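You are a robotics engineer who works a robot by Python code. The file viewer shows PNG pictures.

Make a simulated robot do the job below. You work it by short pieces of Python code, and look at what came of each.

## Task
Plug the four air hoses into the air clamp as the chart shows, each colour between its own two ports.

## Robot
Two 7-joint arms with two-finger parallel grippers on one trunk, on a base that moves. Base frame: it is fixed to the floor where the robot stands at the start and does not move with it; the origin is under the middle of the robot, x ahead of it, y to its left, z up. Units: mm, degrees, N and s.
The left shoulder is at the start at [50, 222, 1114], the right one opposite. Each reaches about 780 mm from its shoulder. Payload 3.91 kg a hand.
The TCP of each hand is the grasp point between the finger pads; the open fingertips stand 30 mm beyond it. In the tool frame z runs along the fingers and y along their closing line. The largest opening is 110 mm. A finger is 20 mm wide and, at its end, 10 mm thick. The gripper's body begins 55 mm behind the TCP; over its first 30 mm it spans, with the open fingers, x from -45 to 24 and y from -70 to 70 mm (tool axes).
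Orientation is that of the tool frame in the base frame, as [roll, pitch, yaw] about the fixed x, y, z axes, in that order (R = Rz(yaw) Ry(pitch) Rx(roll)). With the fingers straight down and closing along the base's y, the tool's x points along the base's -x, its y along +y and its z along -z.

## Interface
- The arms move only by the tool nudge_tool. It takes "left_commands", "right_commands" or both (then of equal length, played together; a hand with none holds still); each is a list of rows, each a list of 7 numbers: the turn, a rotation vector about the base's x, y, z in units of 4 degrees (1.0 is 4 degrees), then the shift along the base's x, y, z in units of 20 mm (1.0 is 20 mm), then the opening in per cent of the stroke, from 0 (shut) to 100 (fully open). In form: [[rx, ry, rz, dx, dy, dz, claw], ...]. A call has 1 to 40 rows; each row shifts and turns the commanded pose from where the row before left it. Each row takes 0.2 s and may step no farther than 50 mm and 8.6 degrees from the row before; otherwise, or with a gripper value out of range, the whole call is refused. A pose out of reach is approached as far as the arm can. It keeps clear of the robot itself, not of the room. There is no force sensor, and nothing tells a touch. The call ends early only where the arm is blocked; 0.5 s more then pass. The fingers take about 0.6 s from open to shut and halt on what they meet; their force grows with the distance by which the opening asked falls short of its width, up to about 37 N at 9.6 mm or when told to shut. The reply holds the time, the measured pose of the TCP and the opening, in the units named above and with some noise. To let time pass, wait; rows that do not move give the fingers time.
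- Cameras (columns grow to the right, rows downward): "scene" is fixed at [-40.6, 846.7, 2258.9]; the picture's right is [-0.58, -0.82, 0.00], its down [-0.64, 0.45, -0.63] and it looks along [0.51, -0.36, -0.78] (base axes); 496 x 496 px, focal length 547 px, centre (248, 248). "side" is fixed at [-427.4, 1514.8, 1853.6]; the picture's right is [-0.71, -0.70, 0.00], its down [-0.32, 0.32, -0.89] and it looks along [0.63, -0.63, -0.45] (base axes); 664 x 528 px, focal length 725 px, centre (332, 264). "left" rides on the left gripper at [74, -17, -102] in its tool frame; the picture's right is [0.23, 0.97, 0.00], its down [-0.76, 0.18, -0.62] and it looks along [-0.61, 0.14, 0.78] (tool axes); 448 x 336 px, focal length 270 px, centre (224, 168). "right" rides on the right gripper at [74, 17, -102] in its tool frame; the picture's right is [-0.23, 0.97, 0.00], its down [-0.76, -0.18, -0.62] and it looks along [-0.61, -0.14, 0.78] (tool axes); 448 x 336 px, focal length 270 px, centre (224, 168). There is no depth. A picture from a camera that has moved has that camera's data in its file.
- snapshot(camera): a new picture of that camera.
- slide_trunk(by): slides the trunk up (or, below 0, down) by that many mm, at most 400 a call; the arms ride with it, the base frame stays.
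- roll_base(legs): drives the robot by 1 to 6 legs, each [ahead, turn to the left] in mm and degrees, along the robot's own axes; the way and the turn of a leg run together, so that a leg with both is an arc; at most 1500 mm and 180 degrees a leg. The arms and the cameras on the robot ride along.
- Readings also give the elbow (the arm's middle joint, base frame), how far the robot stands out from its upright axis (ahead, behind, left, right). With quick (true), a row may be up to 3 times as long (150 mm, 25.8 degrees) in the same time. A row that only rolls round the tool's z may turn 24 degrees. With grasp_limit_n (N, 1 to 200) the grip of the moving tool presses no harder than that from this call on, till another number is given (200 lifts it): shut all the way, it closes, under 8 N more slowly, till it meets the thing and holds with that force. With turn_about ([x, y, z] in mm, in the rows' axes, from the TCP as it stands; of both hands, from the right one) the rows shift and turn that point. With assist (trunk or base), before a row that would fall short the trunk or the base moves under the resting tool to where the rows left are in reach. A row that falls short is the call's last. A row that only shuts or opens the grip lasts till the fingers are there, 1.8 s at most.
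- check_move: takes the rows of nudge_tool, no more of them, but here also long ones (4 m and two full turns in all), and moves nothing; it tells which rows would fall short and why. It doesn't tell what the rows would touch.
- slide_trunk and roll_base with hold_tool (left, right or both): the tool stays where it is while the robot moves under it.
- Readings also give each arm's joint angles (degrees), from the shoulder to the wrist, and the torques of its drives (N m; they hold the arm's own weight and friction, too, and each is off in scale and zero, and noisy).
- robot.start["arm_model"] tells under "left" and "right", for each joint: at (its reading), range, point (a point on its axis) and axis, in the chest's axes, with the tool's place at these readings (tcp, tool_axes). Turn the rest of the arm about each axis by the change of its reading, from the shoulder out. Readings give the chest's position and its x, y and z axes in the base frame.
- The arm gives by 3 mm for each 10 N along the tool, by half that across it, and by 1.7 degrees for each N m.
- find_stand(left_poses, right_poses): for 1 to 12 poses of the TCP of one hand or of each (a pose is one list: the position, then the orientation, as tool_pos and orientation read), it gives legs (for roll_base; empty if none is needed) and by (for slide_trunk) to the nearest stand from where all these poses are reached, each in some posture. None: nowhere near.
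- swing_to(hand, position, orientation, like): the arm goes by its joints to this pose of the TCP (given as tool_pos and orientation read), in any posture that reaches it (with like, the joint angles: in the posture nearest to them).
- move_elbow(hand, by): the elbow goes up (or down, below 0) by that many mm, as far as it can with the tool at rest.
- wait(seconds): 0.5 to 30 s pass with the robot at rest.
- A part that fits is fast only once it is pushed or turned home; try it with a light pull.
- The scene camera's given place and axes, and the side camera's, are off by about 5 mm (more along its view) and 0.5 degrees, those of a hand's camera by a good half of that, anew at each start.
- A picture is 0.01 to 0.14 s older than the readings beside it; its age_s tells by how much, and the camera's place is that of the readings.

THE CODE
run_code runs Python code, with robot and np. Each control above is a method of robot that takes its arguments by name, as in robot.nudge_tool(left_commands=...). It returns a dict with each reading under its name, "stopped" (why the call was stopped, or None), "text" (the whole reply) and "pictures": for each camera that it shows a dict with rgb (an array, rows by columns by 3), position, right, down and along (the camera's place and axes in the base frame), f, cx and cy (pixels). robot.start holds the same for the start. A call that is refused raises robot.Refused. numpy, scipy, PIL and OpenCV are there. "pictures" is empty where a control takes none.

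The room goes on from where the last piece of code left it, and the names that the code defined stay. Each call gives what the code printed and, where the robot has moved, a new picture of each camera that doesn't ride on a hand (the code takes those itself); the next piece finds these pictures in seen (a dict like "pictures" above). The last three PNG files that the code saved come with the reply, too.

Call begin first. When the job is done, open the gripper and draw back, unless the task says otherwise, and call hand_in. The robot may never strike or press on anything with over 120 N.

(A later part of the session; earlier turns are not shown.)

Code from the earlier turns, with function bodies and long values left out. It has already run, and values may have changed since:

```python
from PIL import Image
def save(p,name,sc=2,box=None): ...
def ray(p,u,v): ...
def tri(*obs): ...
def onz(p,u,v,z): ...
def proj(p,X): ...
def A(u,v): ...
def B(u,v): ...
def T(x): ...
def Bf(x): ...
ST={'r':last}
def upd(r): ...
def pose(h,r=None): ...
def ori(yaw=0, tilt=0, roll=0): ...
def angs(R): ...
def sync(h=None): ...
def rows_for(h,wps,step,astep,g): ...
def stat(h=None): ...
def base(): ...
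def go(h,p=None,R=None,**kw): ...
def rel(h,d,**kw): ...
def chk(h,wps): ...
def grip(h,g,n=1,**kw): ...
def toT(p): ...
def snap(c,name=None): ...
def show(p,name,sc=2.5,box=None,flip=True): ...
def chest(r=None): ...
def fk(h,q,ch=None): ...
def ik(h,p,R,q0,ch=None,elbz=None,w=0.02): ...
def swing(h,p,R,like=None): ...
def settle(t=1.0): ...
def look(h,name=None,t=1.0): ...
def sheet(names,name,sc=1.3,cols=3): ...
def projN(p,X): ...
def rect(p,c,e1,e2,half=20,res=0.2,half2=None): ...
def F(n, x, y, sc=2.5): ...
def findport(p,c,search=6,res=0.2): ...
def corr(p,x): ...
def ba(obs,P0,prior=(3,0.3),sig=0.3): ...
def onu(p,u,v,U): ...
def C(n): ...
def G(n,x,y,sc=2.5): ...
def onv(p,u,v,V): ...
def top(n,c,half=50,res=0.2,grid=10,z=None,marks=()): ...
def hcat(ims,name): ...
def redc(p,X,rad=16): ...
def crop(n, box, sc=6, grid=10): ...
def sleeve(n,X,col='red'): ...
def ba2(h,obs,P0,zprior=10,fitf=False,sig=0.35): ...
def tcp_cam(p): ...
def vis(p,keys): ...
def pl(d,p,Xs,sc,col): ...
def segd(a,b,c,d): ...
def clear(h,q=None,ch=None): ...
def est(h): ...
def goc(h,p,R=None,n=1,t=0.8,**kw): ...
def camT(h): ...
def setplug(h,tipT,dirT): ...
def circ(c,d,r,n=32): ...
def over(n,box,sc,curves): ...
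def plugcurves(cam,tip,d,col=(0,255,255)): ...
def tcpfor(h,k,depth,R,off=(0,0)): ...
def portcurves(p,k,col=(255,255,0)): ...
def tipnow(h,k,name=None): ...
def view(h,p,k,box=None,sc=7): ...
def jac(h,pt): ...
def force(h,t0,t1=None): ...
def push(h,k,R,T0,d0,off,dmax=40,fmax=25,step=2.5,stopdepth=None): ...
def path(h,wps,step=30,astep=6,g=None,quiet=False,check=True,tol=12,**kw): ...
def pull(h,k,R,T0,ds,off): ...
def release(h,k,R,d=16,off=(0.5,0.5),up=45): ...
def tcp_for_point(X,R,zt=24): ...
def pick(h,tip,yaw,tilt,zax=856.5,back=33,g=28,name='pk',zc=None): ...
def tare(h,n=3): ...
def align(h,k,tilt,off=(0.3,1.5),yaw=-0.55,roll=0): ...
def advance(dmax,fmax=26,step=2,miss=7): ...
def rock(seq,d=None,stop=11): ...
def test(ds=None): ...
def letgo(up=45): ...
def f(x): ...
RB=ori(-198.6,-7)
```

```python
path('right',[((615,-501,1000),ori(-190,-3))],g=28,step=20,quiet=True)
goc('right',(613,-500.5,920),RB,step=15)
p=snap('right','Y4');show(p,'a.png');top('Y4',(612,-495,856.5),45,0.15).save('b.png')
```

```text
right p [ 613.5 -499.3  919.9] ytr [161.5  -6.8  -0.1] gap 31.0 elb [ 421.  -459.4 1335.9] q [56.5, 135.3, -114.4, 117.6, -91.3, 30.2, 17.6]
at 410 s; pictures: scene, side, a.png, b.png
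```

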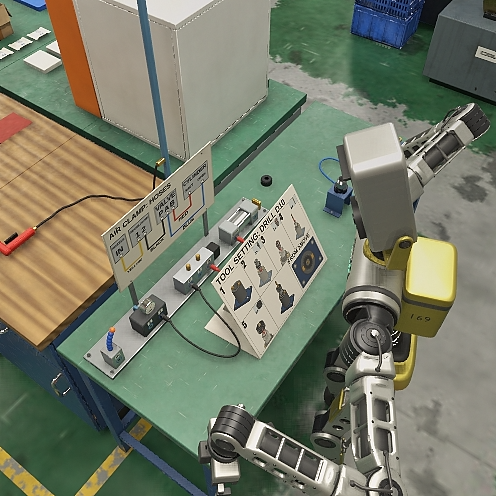

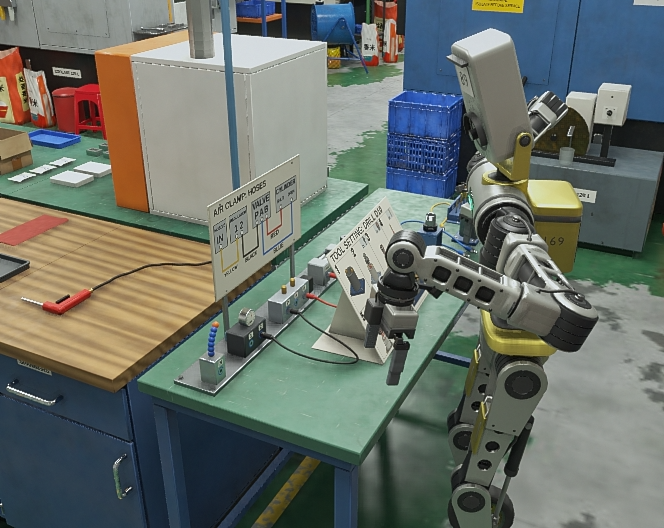

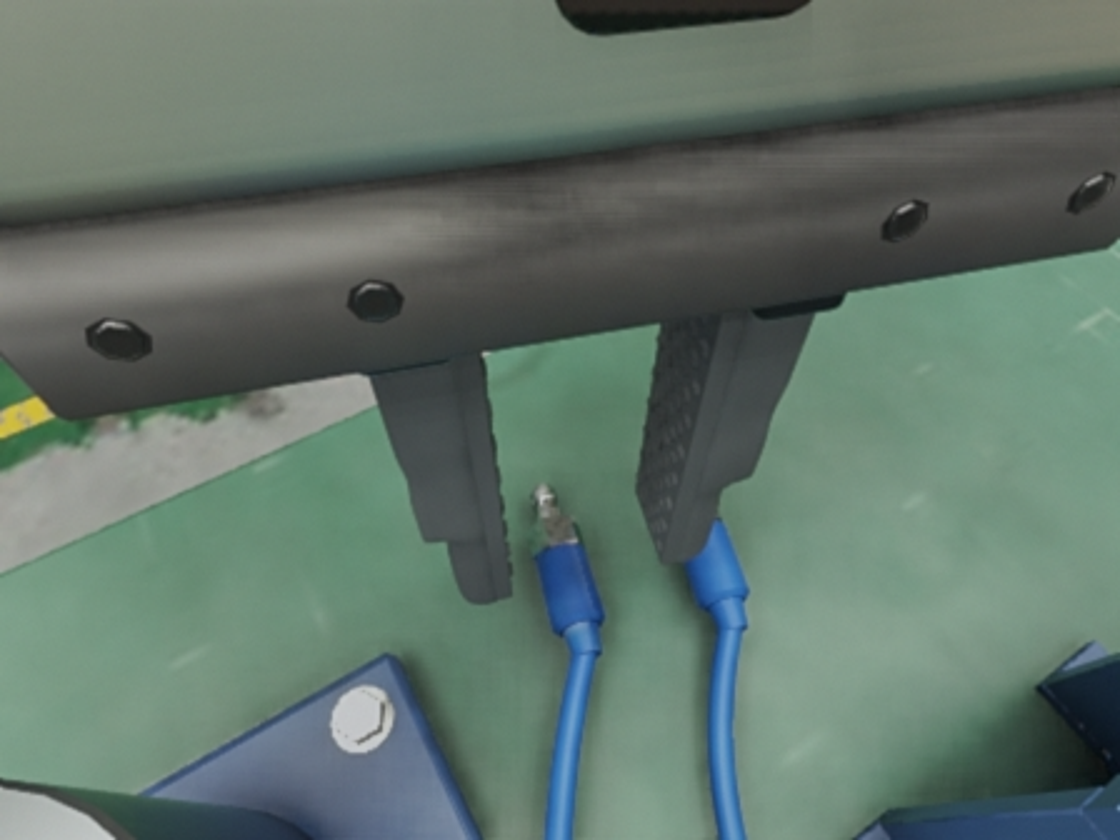

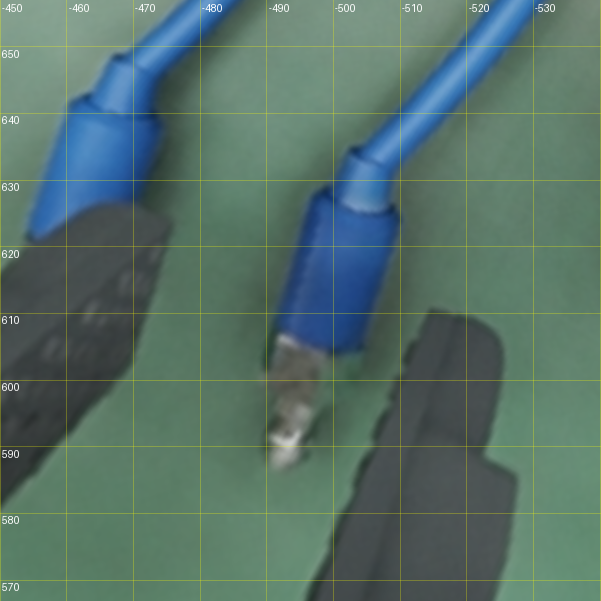

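```python
pick('right',(586.5,-492),-196.3,-7,back=32.5)
```

```text
right p [ 614.1 -500.1  896.2] ytr [163.8  -6.7   0.1] gap 31.0 elb [ 431.2 -470.5 1322. ] q [58.9, 131.8, -119.1, 115.1, -94.5, 27.5, 17.8]
(352, 312, 352)
right p [ 613.9 -502.1  881.6] ytr [163.8  -6.7   0.1] gap 31.0 elb [ 439.8 -473.8 1312.8] q [59.8, 129.3, -121.9, 113.2, -96.2, 25.4, 19.5]
(355, 312, 355)
gap 13.1
(array([-30.8,   0. ,  21.1]), array([-1. ,  0. , -0.1]))
at 419 s; pictures: scene, side, a.png
```

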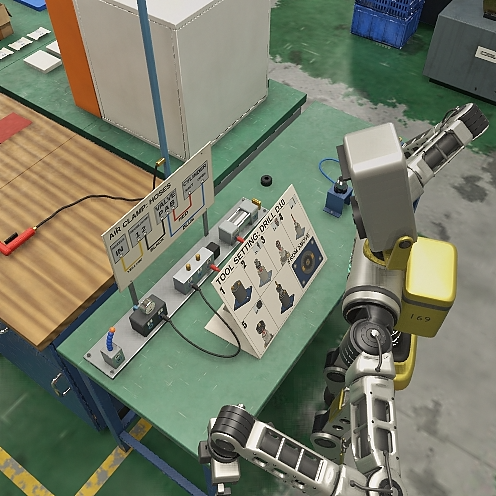

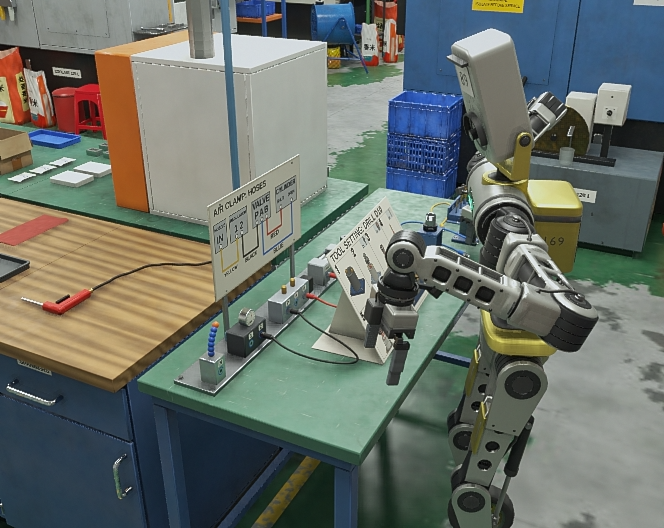

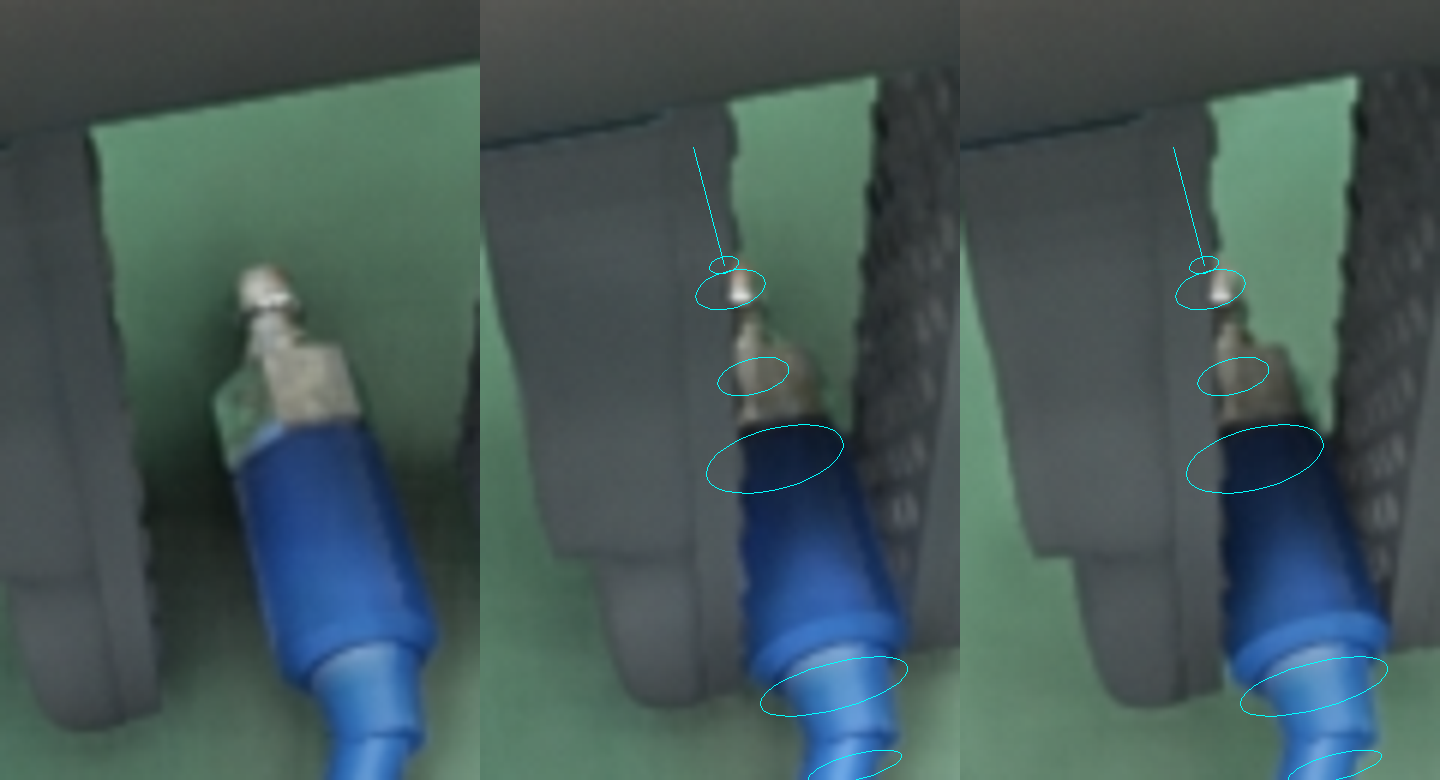

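```python
path('right',[((640,-510,1010),ori(-196,-5)),((740,-530,1130),ori(-190,0))],step=15)
p=look('right');show(p,'a.png',2)
save(robot.snapshot(camera='side')['pictures']['side'],'b.png',4,(360,90,560,290))
```

```text
right p [ 740.3 -528.8 1131.5] ytr [170.1  -0.2   0. ] gap 13.1 elb [ 466.6 -449.4 1377.8] q [43.5, 132.9, -64.3, 96.4, -61.1, 76.4, -2.6]
at 424 s; pictures: scene, side, a.png, b.png
```

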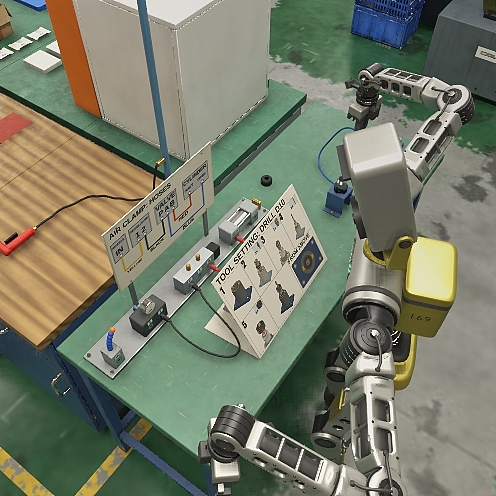

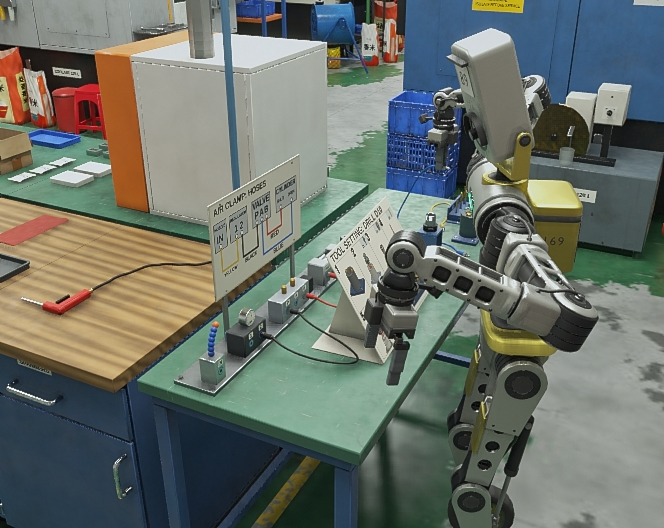

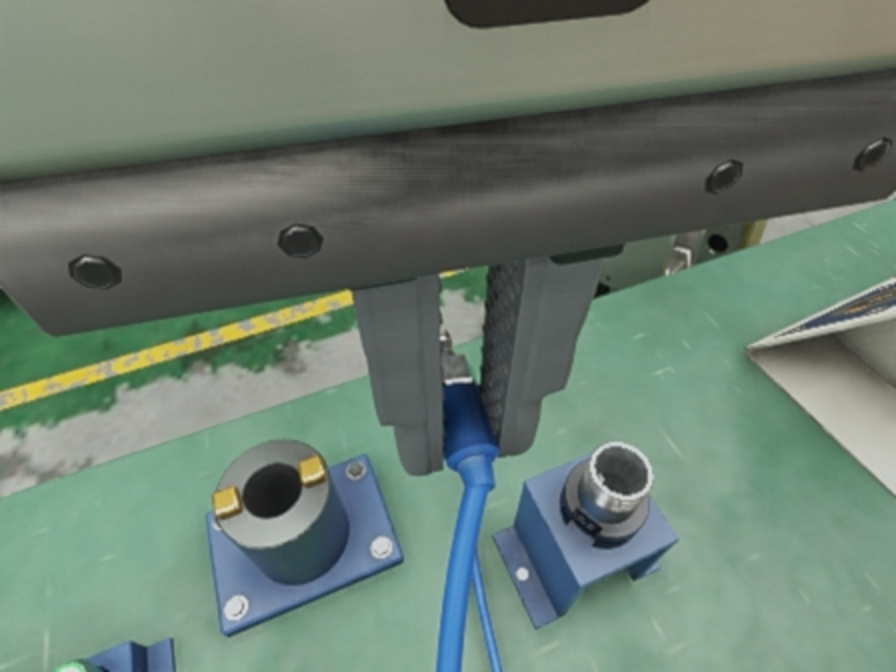

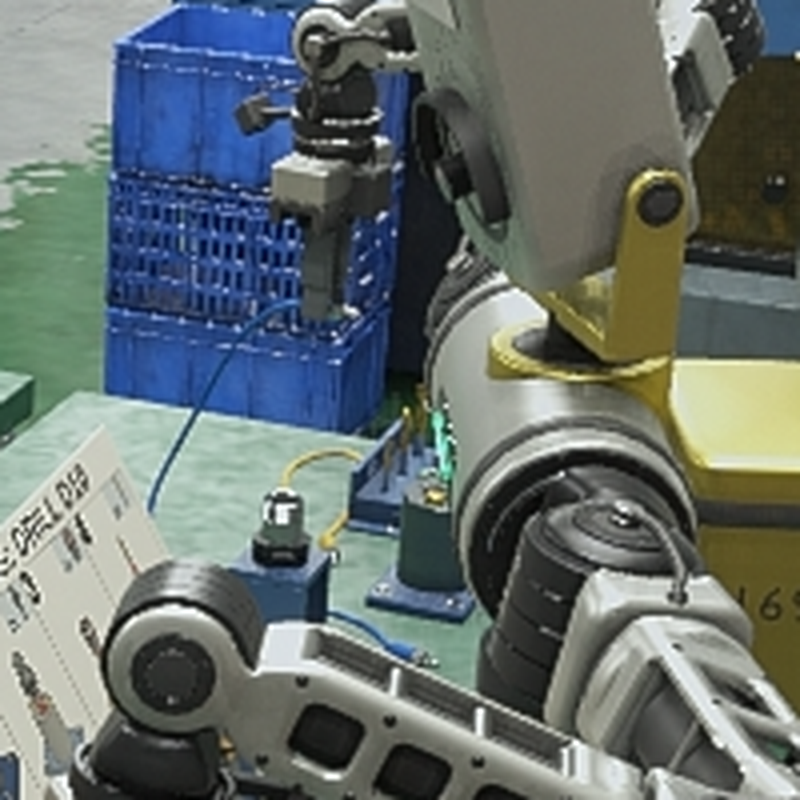

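```python
print('nut',tri(G('Y1',55,808),G('Q3',505/1.6*2.5,(790-537)/1.6*2.5)))
path('right',[((790,-510,1250),ori(-180,0)),((810,-480,1330),ori(-150,0))],step=15,astep=4)
settle(1)
def fixed(box1=(250,60,430,260),box2=(330,60,530,290)):
    a=robot.snapshot(camera='scene')['pictures']['scene'];b=robot.snapshot(camera='side')['pictures']['side']
    ia=Image.fromarray(a['rgb']).crop(box1);ib=Image.fromarray(b['rgb']).crop(box2)
    hcat([i.resize((int(i.width*800/i.height),800),Image.LANCZOS) for i in(ia,ib)],'b.png')
fixed();show(snap('right'),'a.png',2)
```

```text
nut (array([1004.3, -389.9,  864. ]), [2.1, 2.1])
right p [ 809.2 -481.3 1331.2] ytr [-149.7   -0.3   -0.1] gap 13.0 elb [ 544.8 -429.1 1416.3] q [19.3, 129.7, -16.8, 68.2, -56.3, 108.7, -38.6]
at 429 s; pictures: scene, side, b.png, a.png
```

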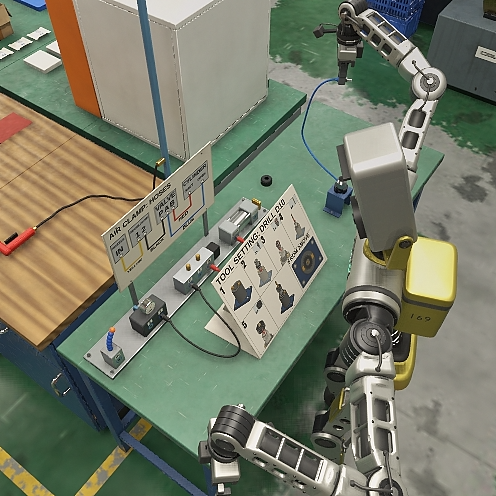

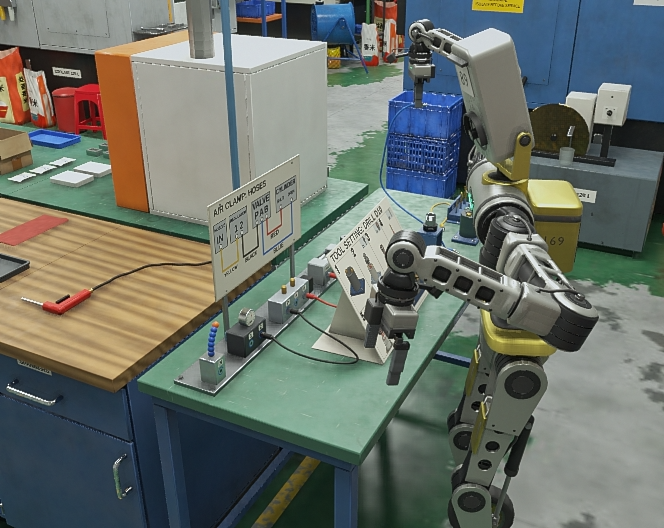

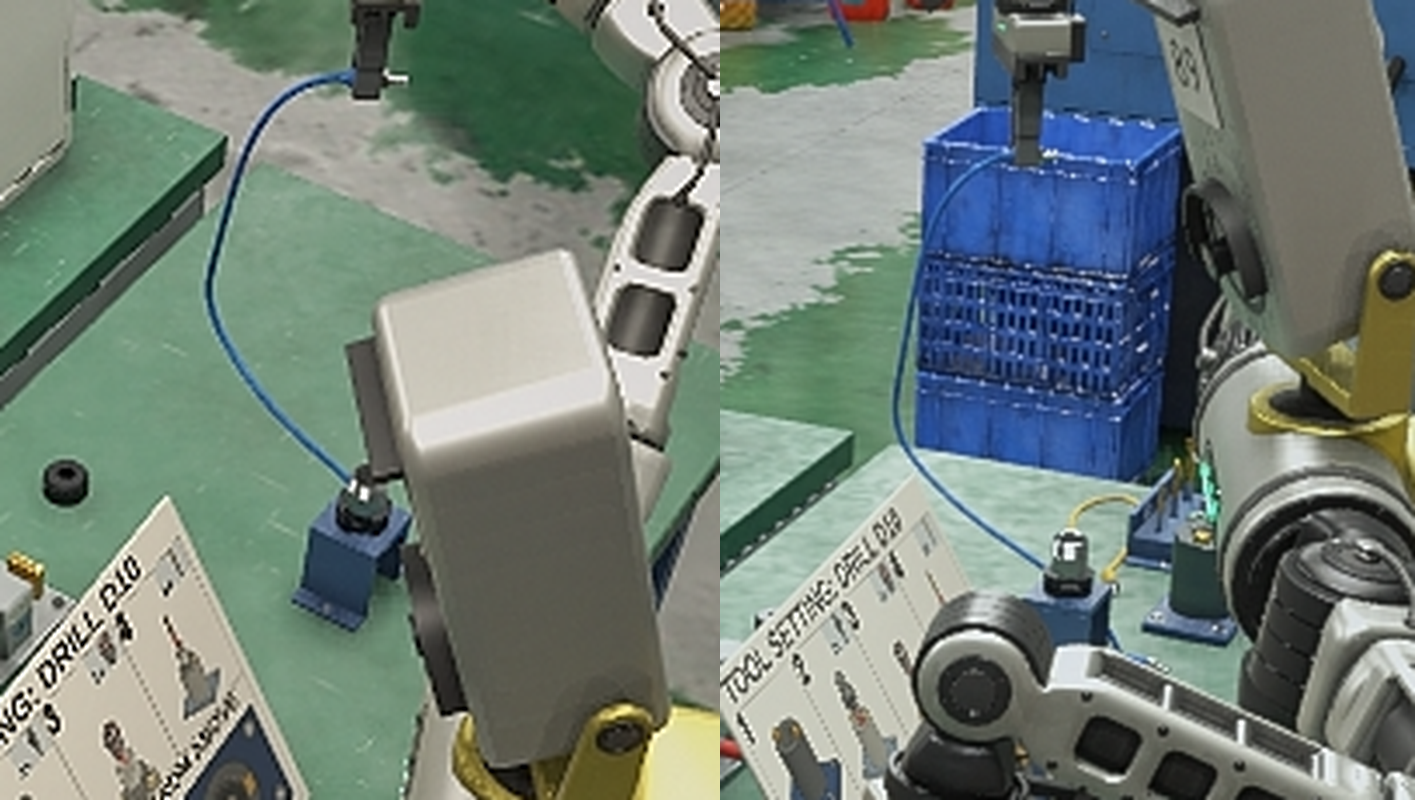

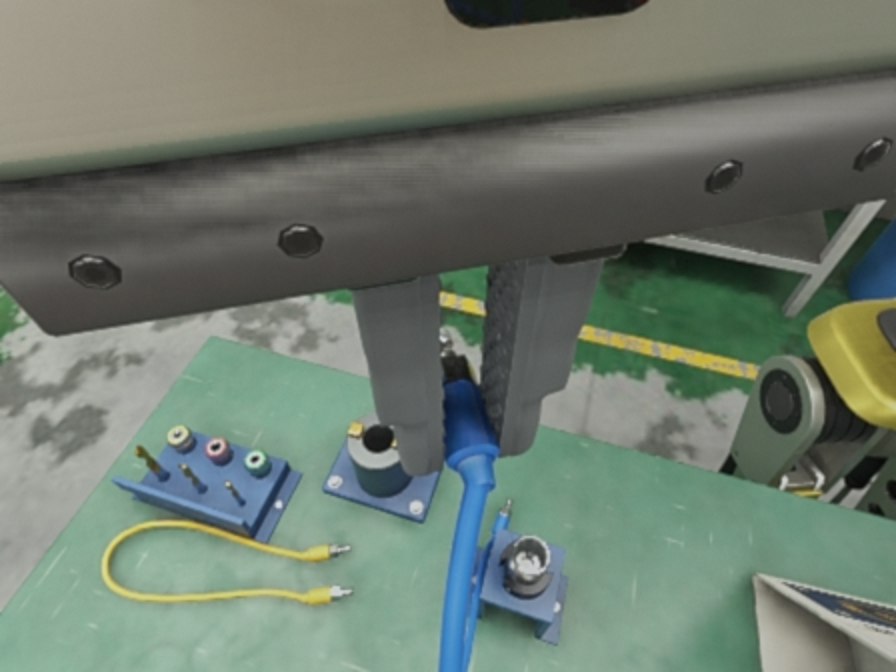

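```python
def lean(hd,a): return ori(hd,a)@ori(hd,0).T
path('right',[((860,-480,1380),lean(-20,15)@ori(-150,0)),((930,-480,1440),lean(-20,35)@ori(-150,0))],step=10,astep=3)
settle(2);fixed((250,0,430,240),(330,20,530,290));show(snap('right'),'a.png',2)
```

```text
right p [ 926.5 -480.8 1441. ] ytr [-155.4  -24.4   26.1] gap 13.1 elb [ 583.3 -389.3 1447.1] q [3.6, 135.0, -0.1, 52.1, -59.5, 84.0, -40.9]
at 436 s; pictures: scene, side, b.png, a.png
```

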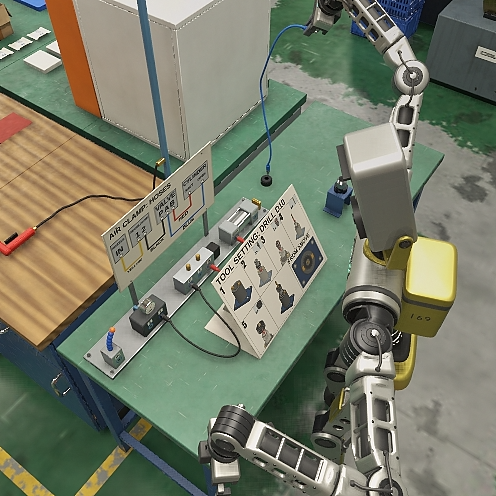

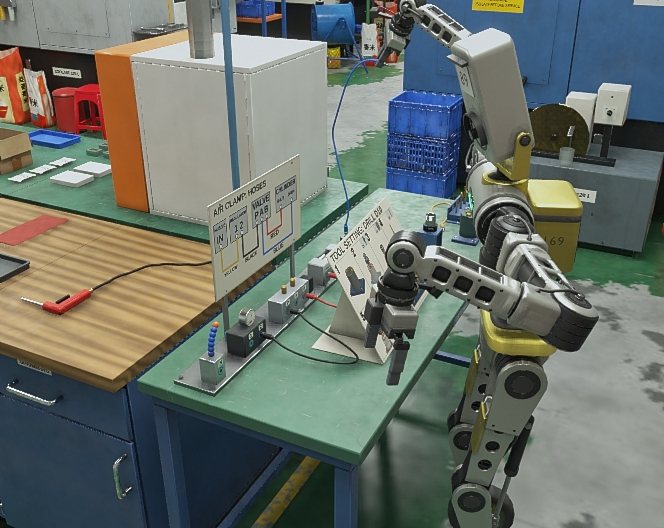

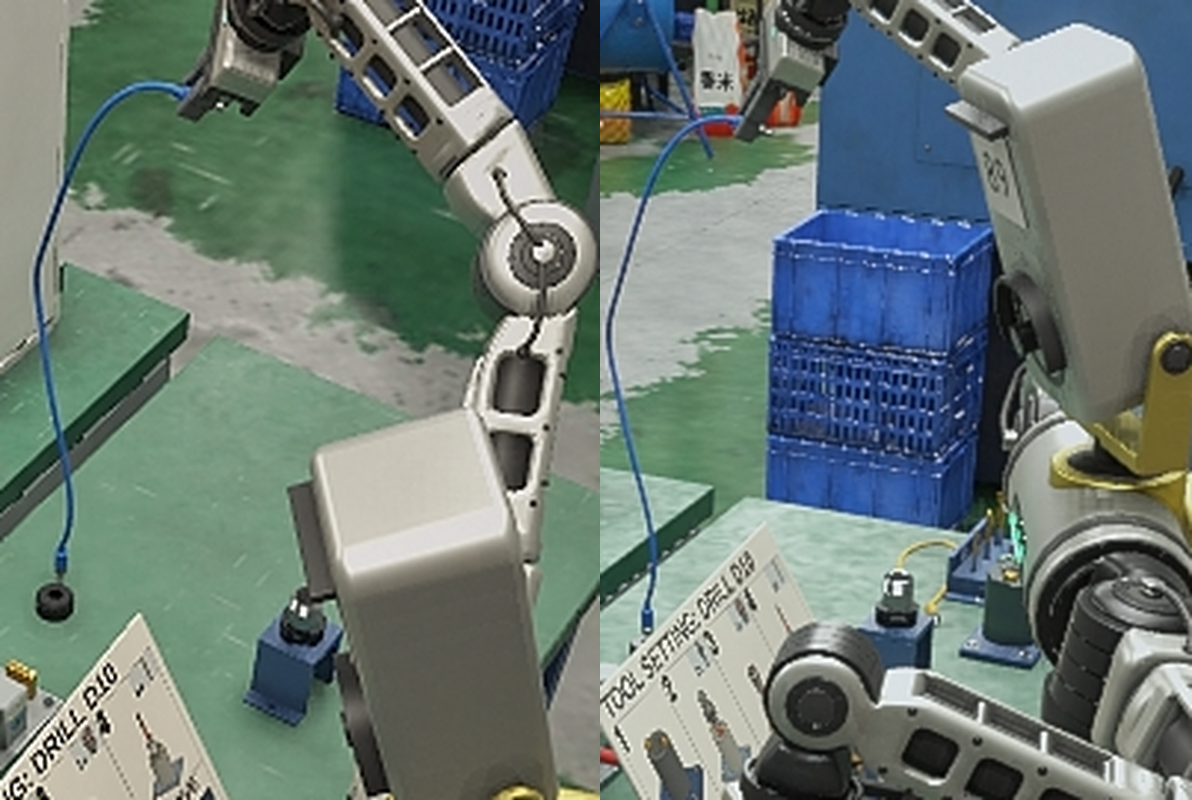

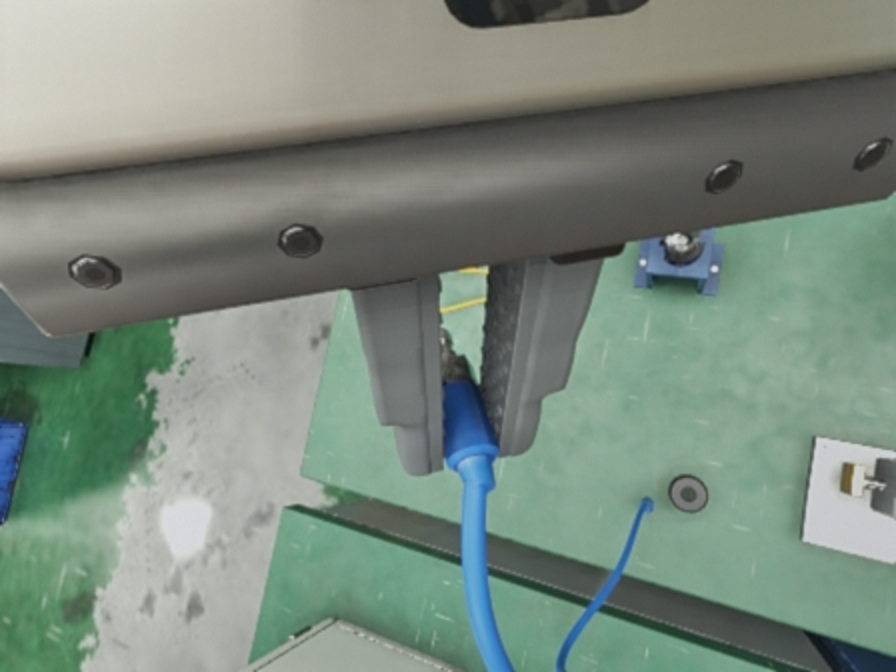

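```python
LN=lean(-30,45)
path('right',[((920,-540,1490),LN@ori(-150,0))],step=8,astep=2.5)
chk('right',[((920,-540,1490),LN@ori(-80,0)),((920,-540,1490),LN@ori(0,0))])
path('right',[((920,-540,1490),LN@ori(-80,0))],astep=3);settle(1)
fixed((230,0,430,240),(310,0,530,290))
```

```text
right p [ 918.6 -541.1 1489.2] ytr [-159.3  -26.8   38. ] gap 13.0 elb [ 592.9 -378.9 1452.8] q [1.3, 136.4, -0.6, 40.1, -64.0, 79.6, -51.5]
right hand would fall short: row 16, 17, 18, 19 (row 16: joint 7 at its end (1 is at the shoulder); short by 1.0 mm and 3.0 degrees; another posture of the arm reaches the last pose; with assist the robot looks for a place from which the rows are in reach)
right p [ 918.7 -540.7 1489.4] ytr [-69.8  33.1  33.1] gap 13.0 elb [ 590.1 -387.2 1448.8] q [1.3, 134.9, 3.5, 40.2, -68.1, 80.9, -120.8]
at 448 s; pictures: scene, side, b.png
```

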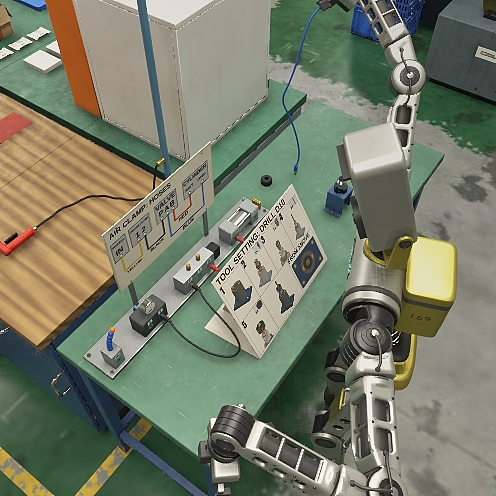

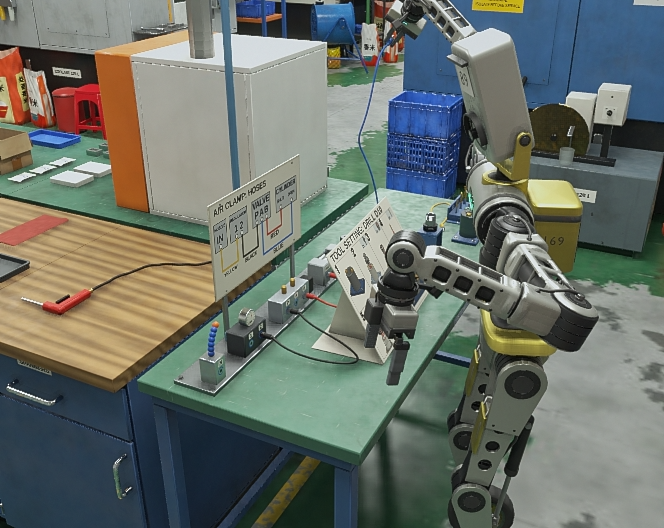

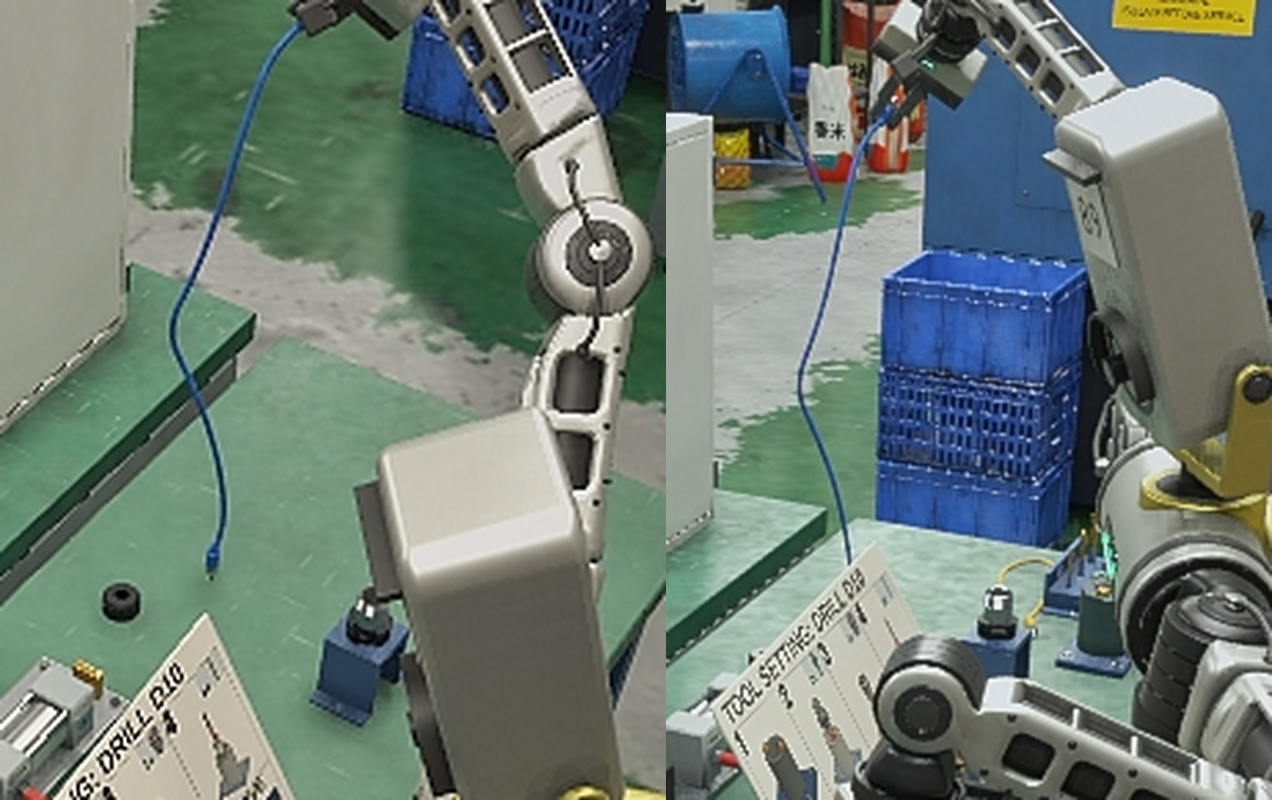

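```python
W=[((895,-400,1360),lean(-15,20)@ori(-85,0)),((885,-220,1240),lean(0,5)@ori(-85,0))]
path('right',W,step=12,astep=3);settle(1);print(clear('right'))
fixed((190,40,400,290),(280,40,500,330))
```

```text
right p [ 885.  -220.6 1241. ] ytr [-85.    0.2   5. ] gap 13.0 elb [ 621.  -372.8 1440.2] q [-7.6, 134.2, 11.6, 98.3, -49.3, 80.6, -60.3]
(322, 311, 158)
at 458 s; pictures: scene, side, b.png
```

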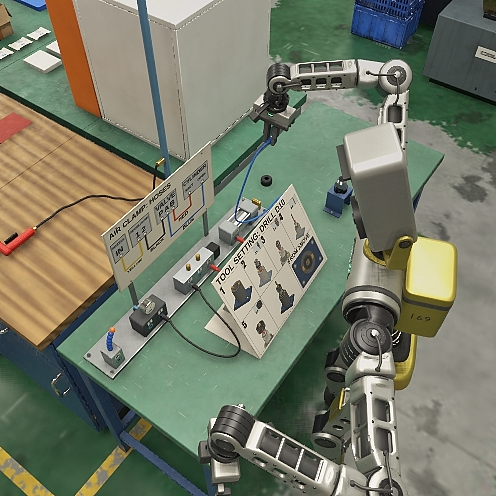

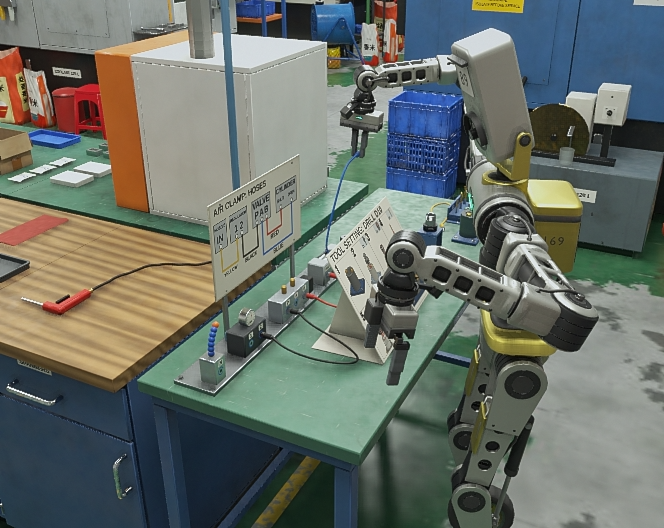

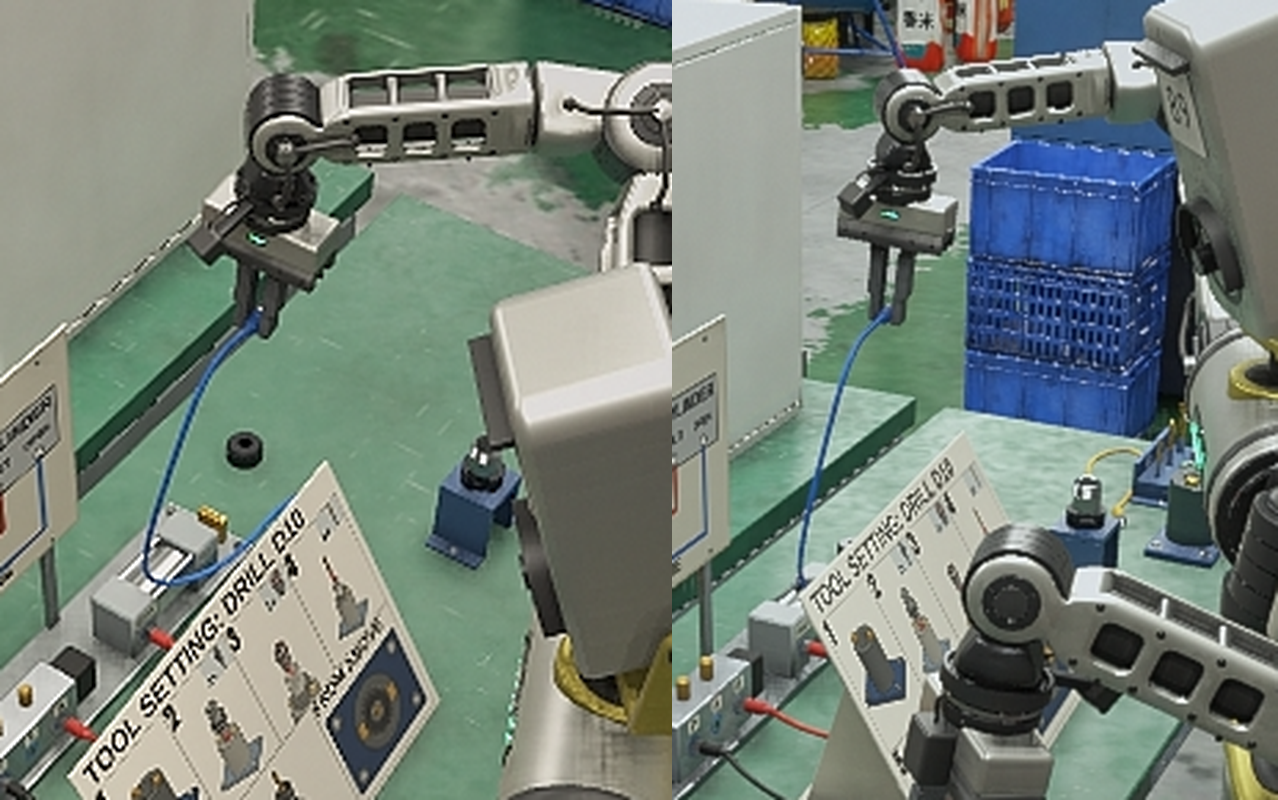

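```python
qa=np.array(ST['r']['right_joint angles'])
for pp,R in [((885,-260,1250),lean(0,25)@ori(-85,0)),((885,-310,1260),lean(-10,40)@ori(-85,0)),((885,-330,1250),lean(-10,45)@ori(-85,0))]:
    pp=np.array(pp,float); q=qa.copy()
    for ez in [1400,1350,1300,1270,1250]:
        q,e,P=ik('right',pp,R,q,None,ez)
        q2,e2,P2=ik('right',pp,R,[q[0]+140,180-q[1],q[2]-140,*q[3:]],None,P[3][2])
        dev=max(np.linalg.norm(fk('right',q+(q2-q)*t)[0]-pp) for t in np.linspace(0,1,11))
        print(pp,ez,q,round(e,1),round(P[3][2]),'|',q2,round(e2,1),'dev',round(dev))
```

```text
[ 885. -260. 1250.] 1400 [ 13.1 123.4   2.1 112.1 -70.   73.  -53. ] 0.0 1400 | [ 167.    79.6 -135.6  112.   -86.9   97.7  -47.9] 0.3 dev 90
[ 885. -260. 1250.] 1350 [  9.4 111.4  14.  112.1 -78.8  85.  -49.6] 0.0 1350 | [ 167.    79.6 -135.5  112.1  -87.    97.8  -48. ] 0.2 dev 64
[ 885. -260. 1250.] 1300 [-10.7 100.8  41.8 112.1 -86.6  97.1 -48. ] 0.0 1300 | [ 167.    79.7 -135.5  112.1  -87.    97.8  -48. ] 0.0 dev 43
[ 885. -260. 1250.] 1270 [-53.2  97.5  88.9 112.1 -91.4 104.6 -47.9] 0.0 1270 | [126.4  82.5 -90.7 112.1 -91.4 104.7 -47.9] 0.0 dev 46
[ 885. -260. 1250.] 1250 [-63.   97.6  99.6 112.1 -92.2 106.  -47.9] 0.0 1265 | [116.6  82.4 -80.  112.1 -92.3 106.  -47.9] 0.0 dev 48
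[ 885. -310. 1260.] 1400 [ 29.7 127.9 -16.  120.4 -83.8  61.8 -51.6] 0.0 1400 | [ 29.7 127.9 -16.  120.4 -83.8  61.9 -51.6] 0.0 dev 0
[ 885. -310. 1260.] 1350 [ 35.5 116.2 -13.6 120.4 -90.8  74.3 -51. ] 0.0 1350 | [ 35.5 116.2 -13.6 120.4 -90.8  74.4 -51. ] 0.0 dev 0
[ 885. -310. 1260.] 1300 [ 43.5 104.7 -14.  120.4 -97.2  86.5 -51.9] 0.0 1300 | [ 43.5 104.7 -14.  120.4 -97.2  86.5 -51.9] 0.0 dev 0
[ 885. -310. 1260.] 1270 [  54.4   97.8  -20.2  120.4 -101.2   93.8  -53. ] 0.0 1270 | [  54.5   97.7  -20.3  120.4 -101.3   93.8  -53. ] 0.0 dev 0
[ 885. -310. 1260.] 1250 [  81.1   93.5  -43.8  120.4 -104.1   98.7  -54.1] 0.0 1250 | [  83.7   93.4  -46.3  120.4 -104.2   98.9  -54.2] 0.0 dev 0
[ 885. -330. 1250.] 1400 [ 34.7 130.8 -25.6 123.7 -89.7  53.3 -50.2] 0.0 1400 | [ 34.7 130.8 -25.6 123.7 -89.7  53.3 -50.2] 0.0 dev 0
[ 885. -330. 1250.] 1350 [ 43.6 120.1 -26.1 123.7 -95.5  65.6 -50.9] 0.0 1350 | [ 43.7 120.  -26.1 123.7 -95.5  65.6 -50.9] 0.0 dev 0
[ 885. -330. 1250.] 1300 [  56.7  110.   -31.4  123.7 -100.8   77.2  -52.6] 0.0 1300 | [  56.7  109.9  -31.5  123.7 -100.9   77.2  -52.6] 0.0 dev 0
[ 885. -330. 1250.] 1270 [  70.5  104.4  -40.7  123.7 -104.2   84.1  -54.2] 0.0 1270 | [  70.6  104.3  -40.8  123.7 -104.2   84.2  -54.2] 0.0 dev 0
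[ 885. -330. 1250.] 1250 [  86.1  101.1  -53.3  123.7 -106.5   88.8  -55.5] 0.0 1250 | [  86.4  101.1  -53.5  123.7 -106.5   88.9  -55.5] 0.0 dev 0
at 458 s; pictures: none, as the robot has not moved
```

```python
path('right',[((885,-325,1255),lean(-10,44)@ori(-85,0))],step=12,astep=3)
ez=T(ST['r']['right_elbow'])[2]
r=upd(robot.move_elbow(hand='right',by=float(1235-ez)));stat('right')
```

```text
right p [ 884.9 -327.1 1257.3] ytr [-79.3  14.   42.4] gap 13.0 elb [ 502.9 -450.  1387.9] q [36.5, 127.9, -23.7, 122.9, -89.2, 58.0, -51.6]
right p [ 884.5 -327.6 1256.7] ytr [-79.3  14.2  42.4] gap 13.0 elb [ 579.4 -478.8 1240.3] q [88.6, 98.6, -52.4, 122.2, -105.5, 92.9, -56.6]
at 463 s; pictures: scene, side
```

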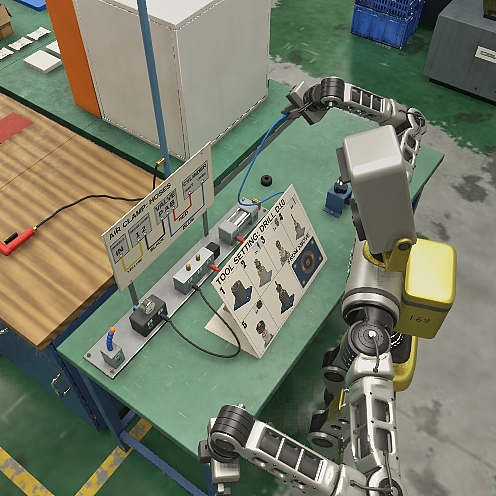

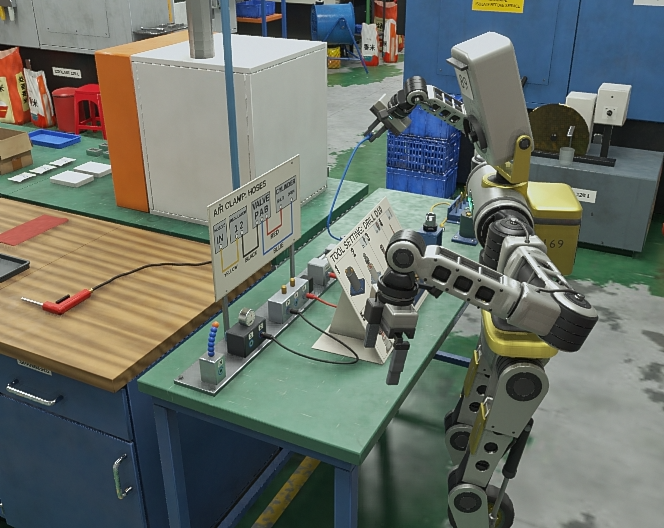

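```python
path('right',[((885,-220,1210),lean(0,22)@ori(-85,0))],step=12,astep=3);print(clear('right'))
path('right',[((888,-70,1130),lean(0,3)@ori(-80,0))],step=12,astep=3);print(clear('right'))
settle(1);fixed((170,80,380,330),(260,80,480,370))
```

```text
right p [ 884.  -221.3 1212.3] ytr [-84.5   2.3  22.2] gap 13.0 elb [ 686.3 -429.8 1235.2] q [87.2, 76.4, -53.3, 115.3, -95.7, 109.2, -40.7]
(236, 252, 136)
right p [ 886.6  -72.1 1133.3] ytr [-80.    0.3   3.3] gap 13.0 elb [ 769.7 -328.9 1242.5] q [90.4, 51.2, -73.9, 101.9, -89.3, 104.7, -29.3]
(158, 173, 102)
at 470 s; pictures: scene, side, b.png
```

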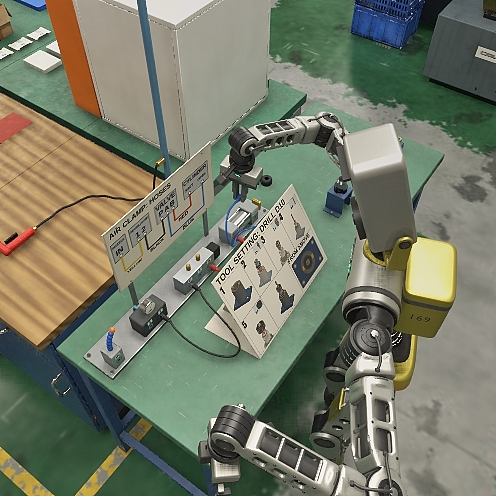

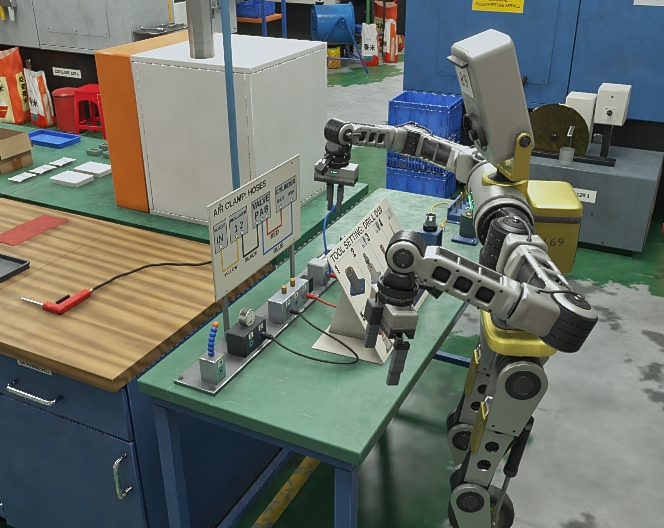

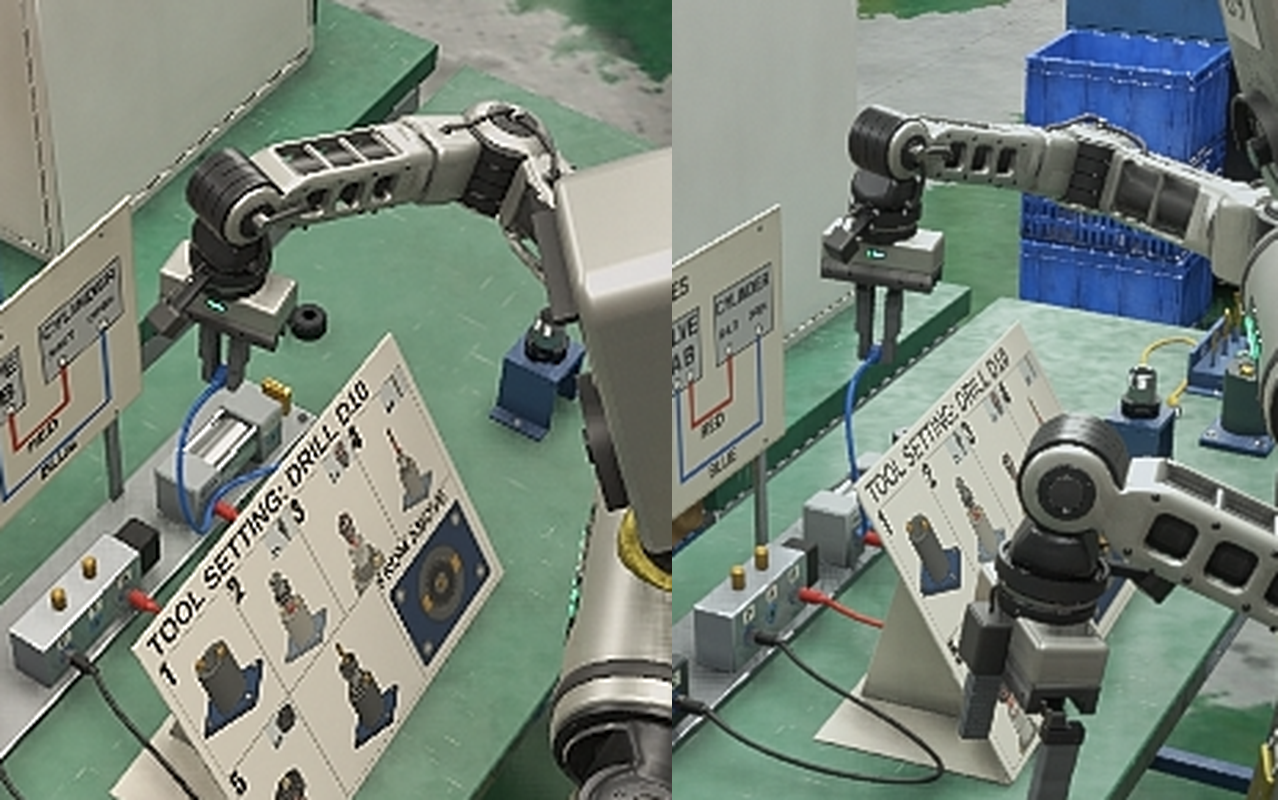

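```python
path('right',[((888,50,1040),ori(-75,0))],step=12,astep=3);print(clear('right'))
r=upd(robot.move_elbow(hand='right',by=60));print(clear('right'))
path('right',[((882,97,960),lean(0,-5)@ori(-60,0))],step=10,astep=3);print(clear('right'))
path('right',[((880,100,950),ori(0,-5))],step=10,astep=3);print(clear('right'))
p=look('right','A1');show(p,'a.png');fixed((150,130,360,380),(240,130,460,400))
```

```text
right p [ 884.8   46.3 1042.1] ytr [-75.   -0.    0.4] gap 13.0 elb [ 799.3 -226.2 1203.6] q [82.7, 31.0, -79.8, 88.3, -96.9, 95.8, -28.1]
(93, 93, 103)
(143, 148, 105)
right p [879.1  94.1 961.9] ytr [-59.8  -2.7  -4.2] gap 13.0 elb [ 803.5 -174.6 1212.6] q [86.7, 20.2, -100.9, 73.9, -84.7, 78.7, -46.7]
(91, 100, 113)
right p [877.9  96.8 952.7] ytr [ 0.1 -5.2  0.3] gap 13.0 elb [ 798.5 -172.2 1204.6] q [86.0, 19.6, -101.1, 73.1, -84.8, 78.3, -107.0]
(84, 93, 112)
at 482 s; pictures: scene, side, a.png, b.png
```

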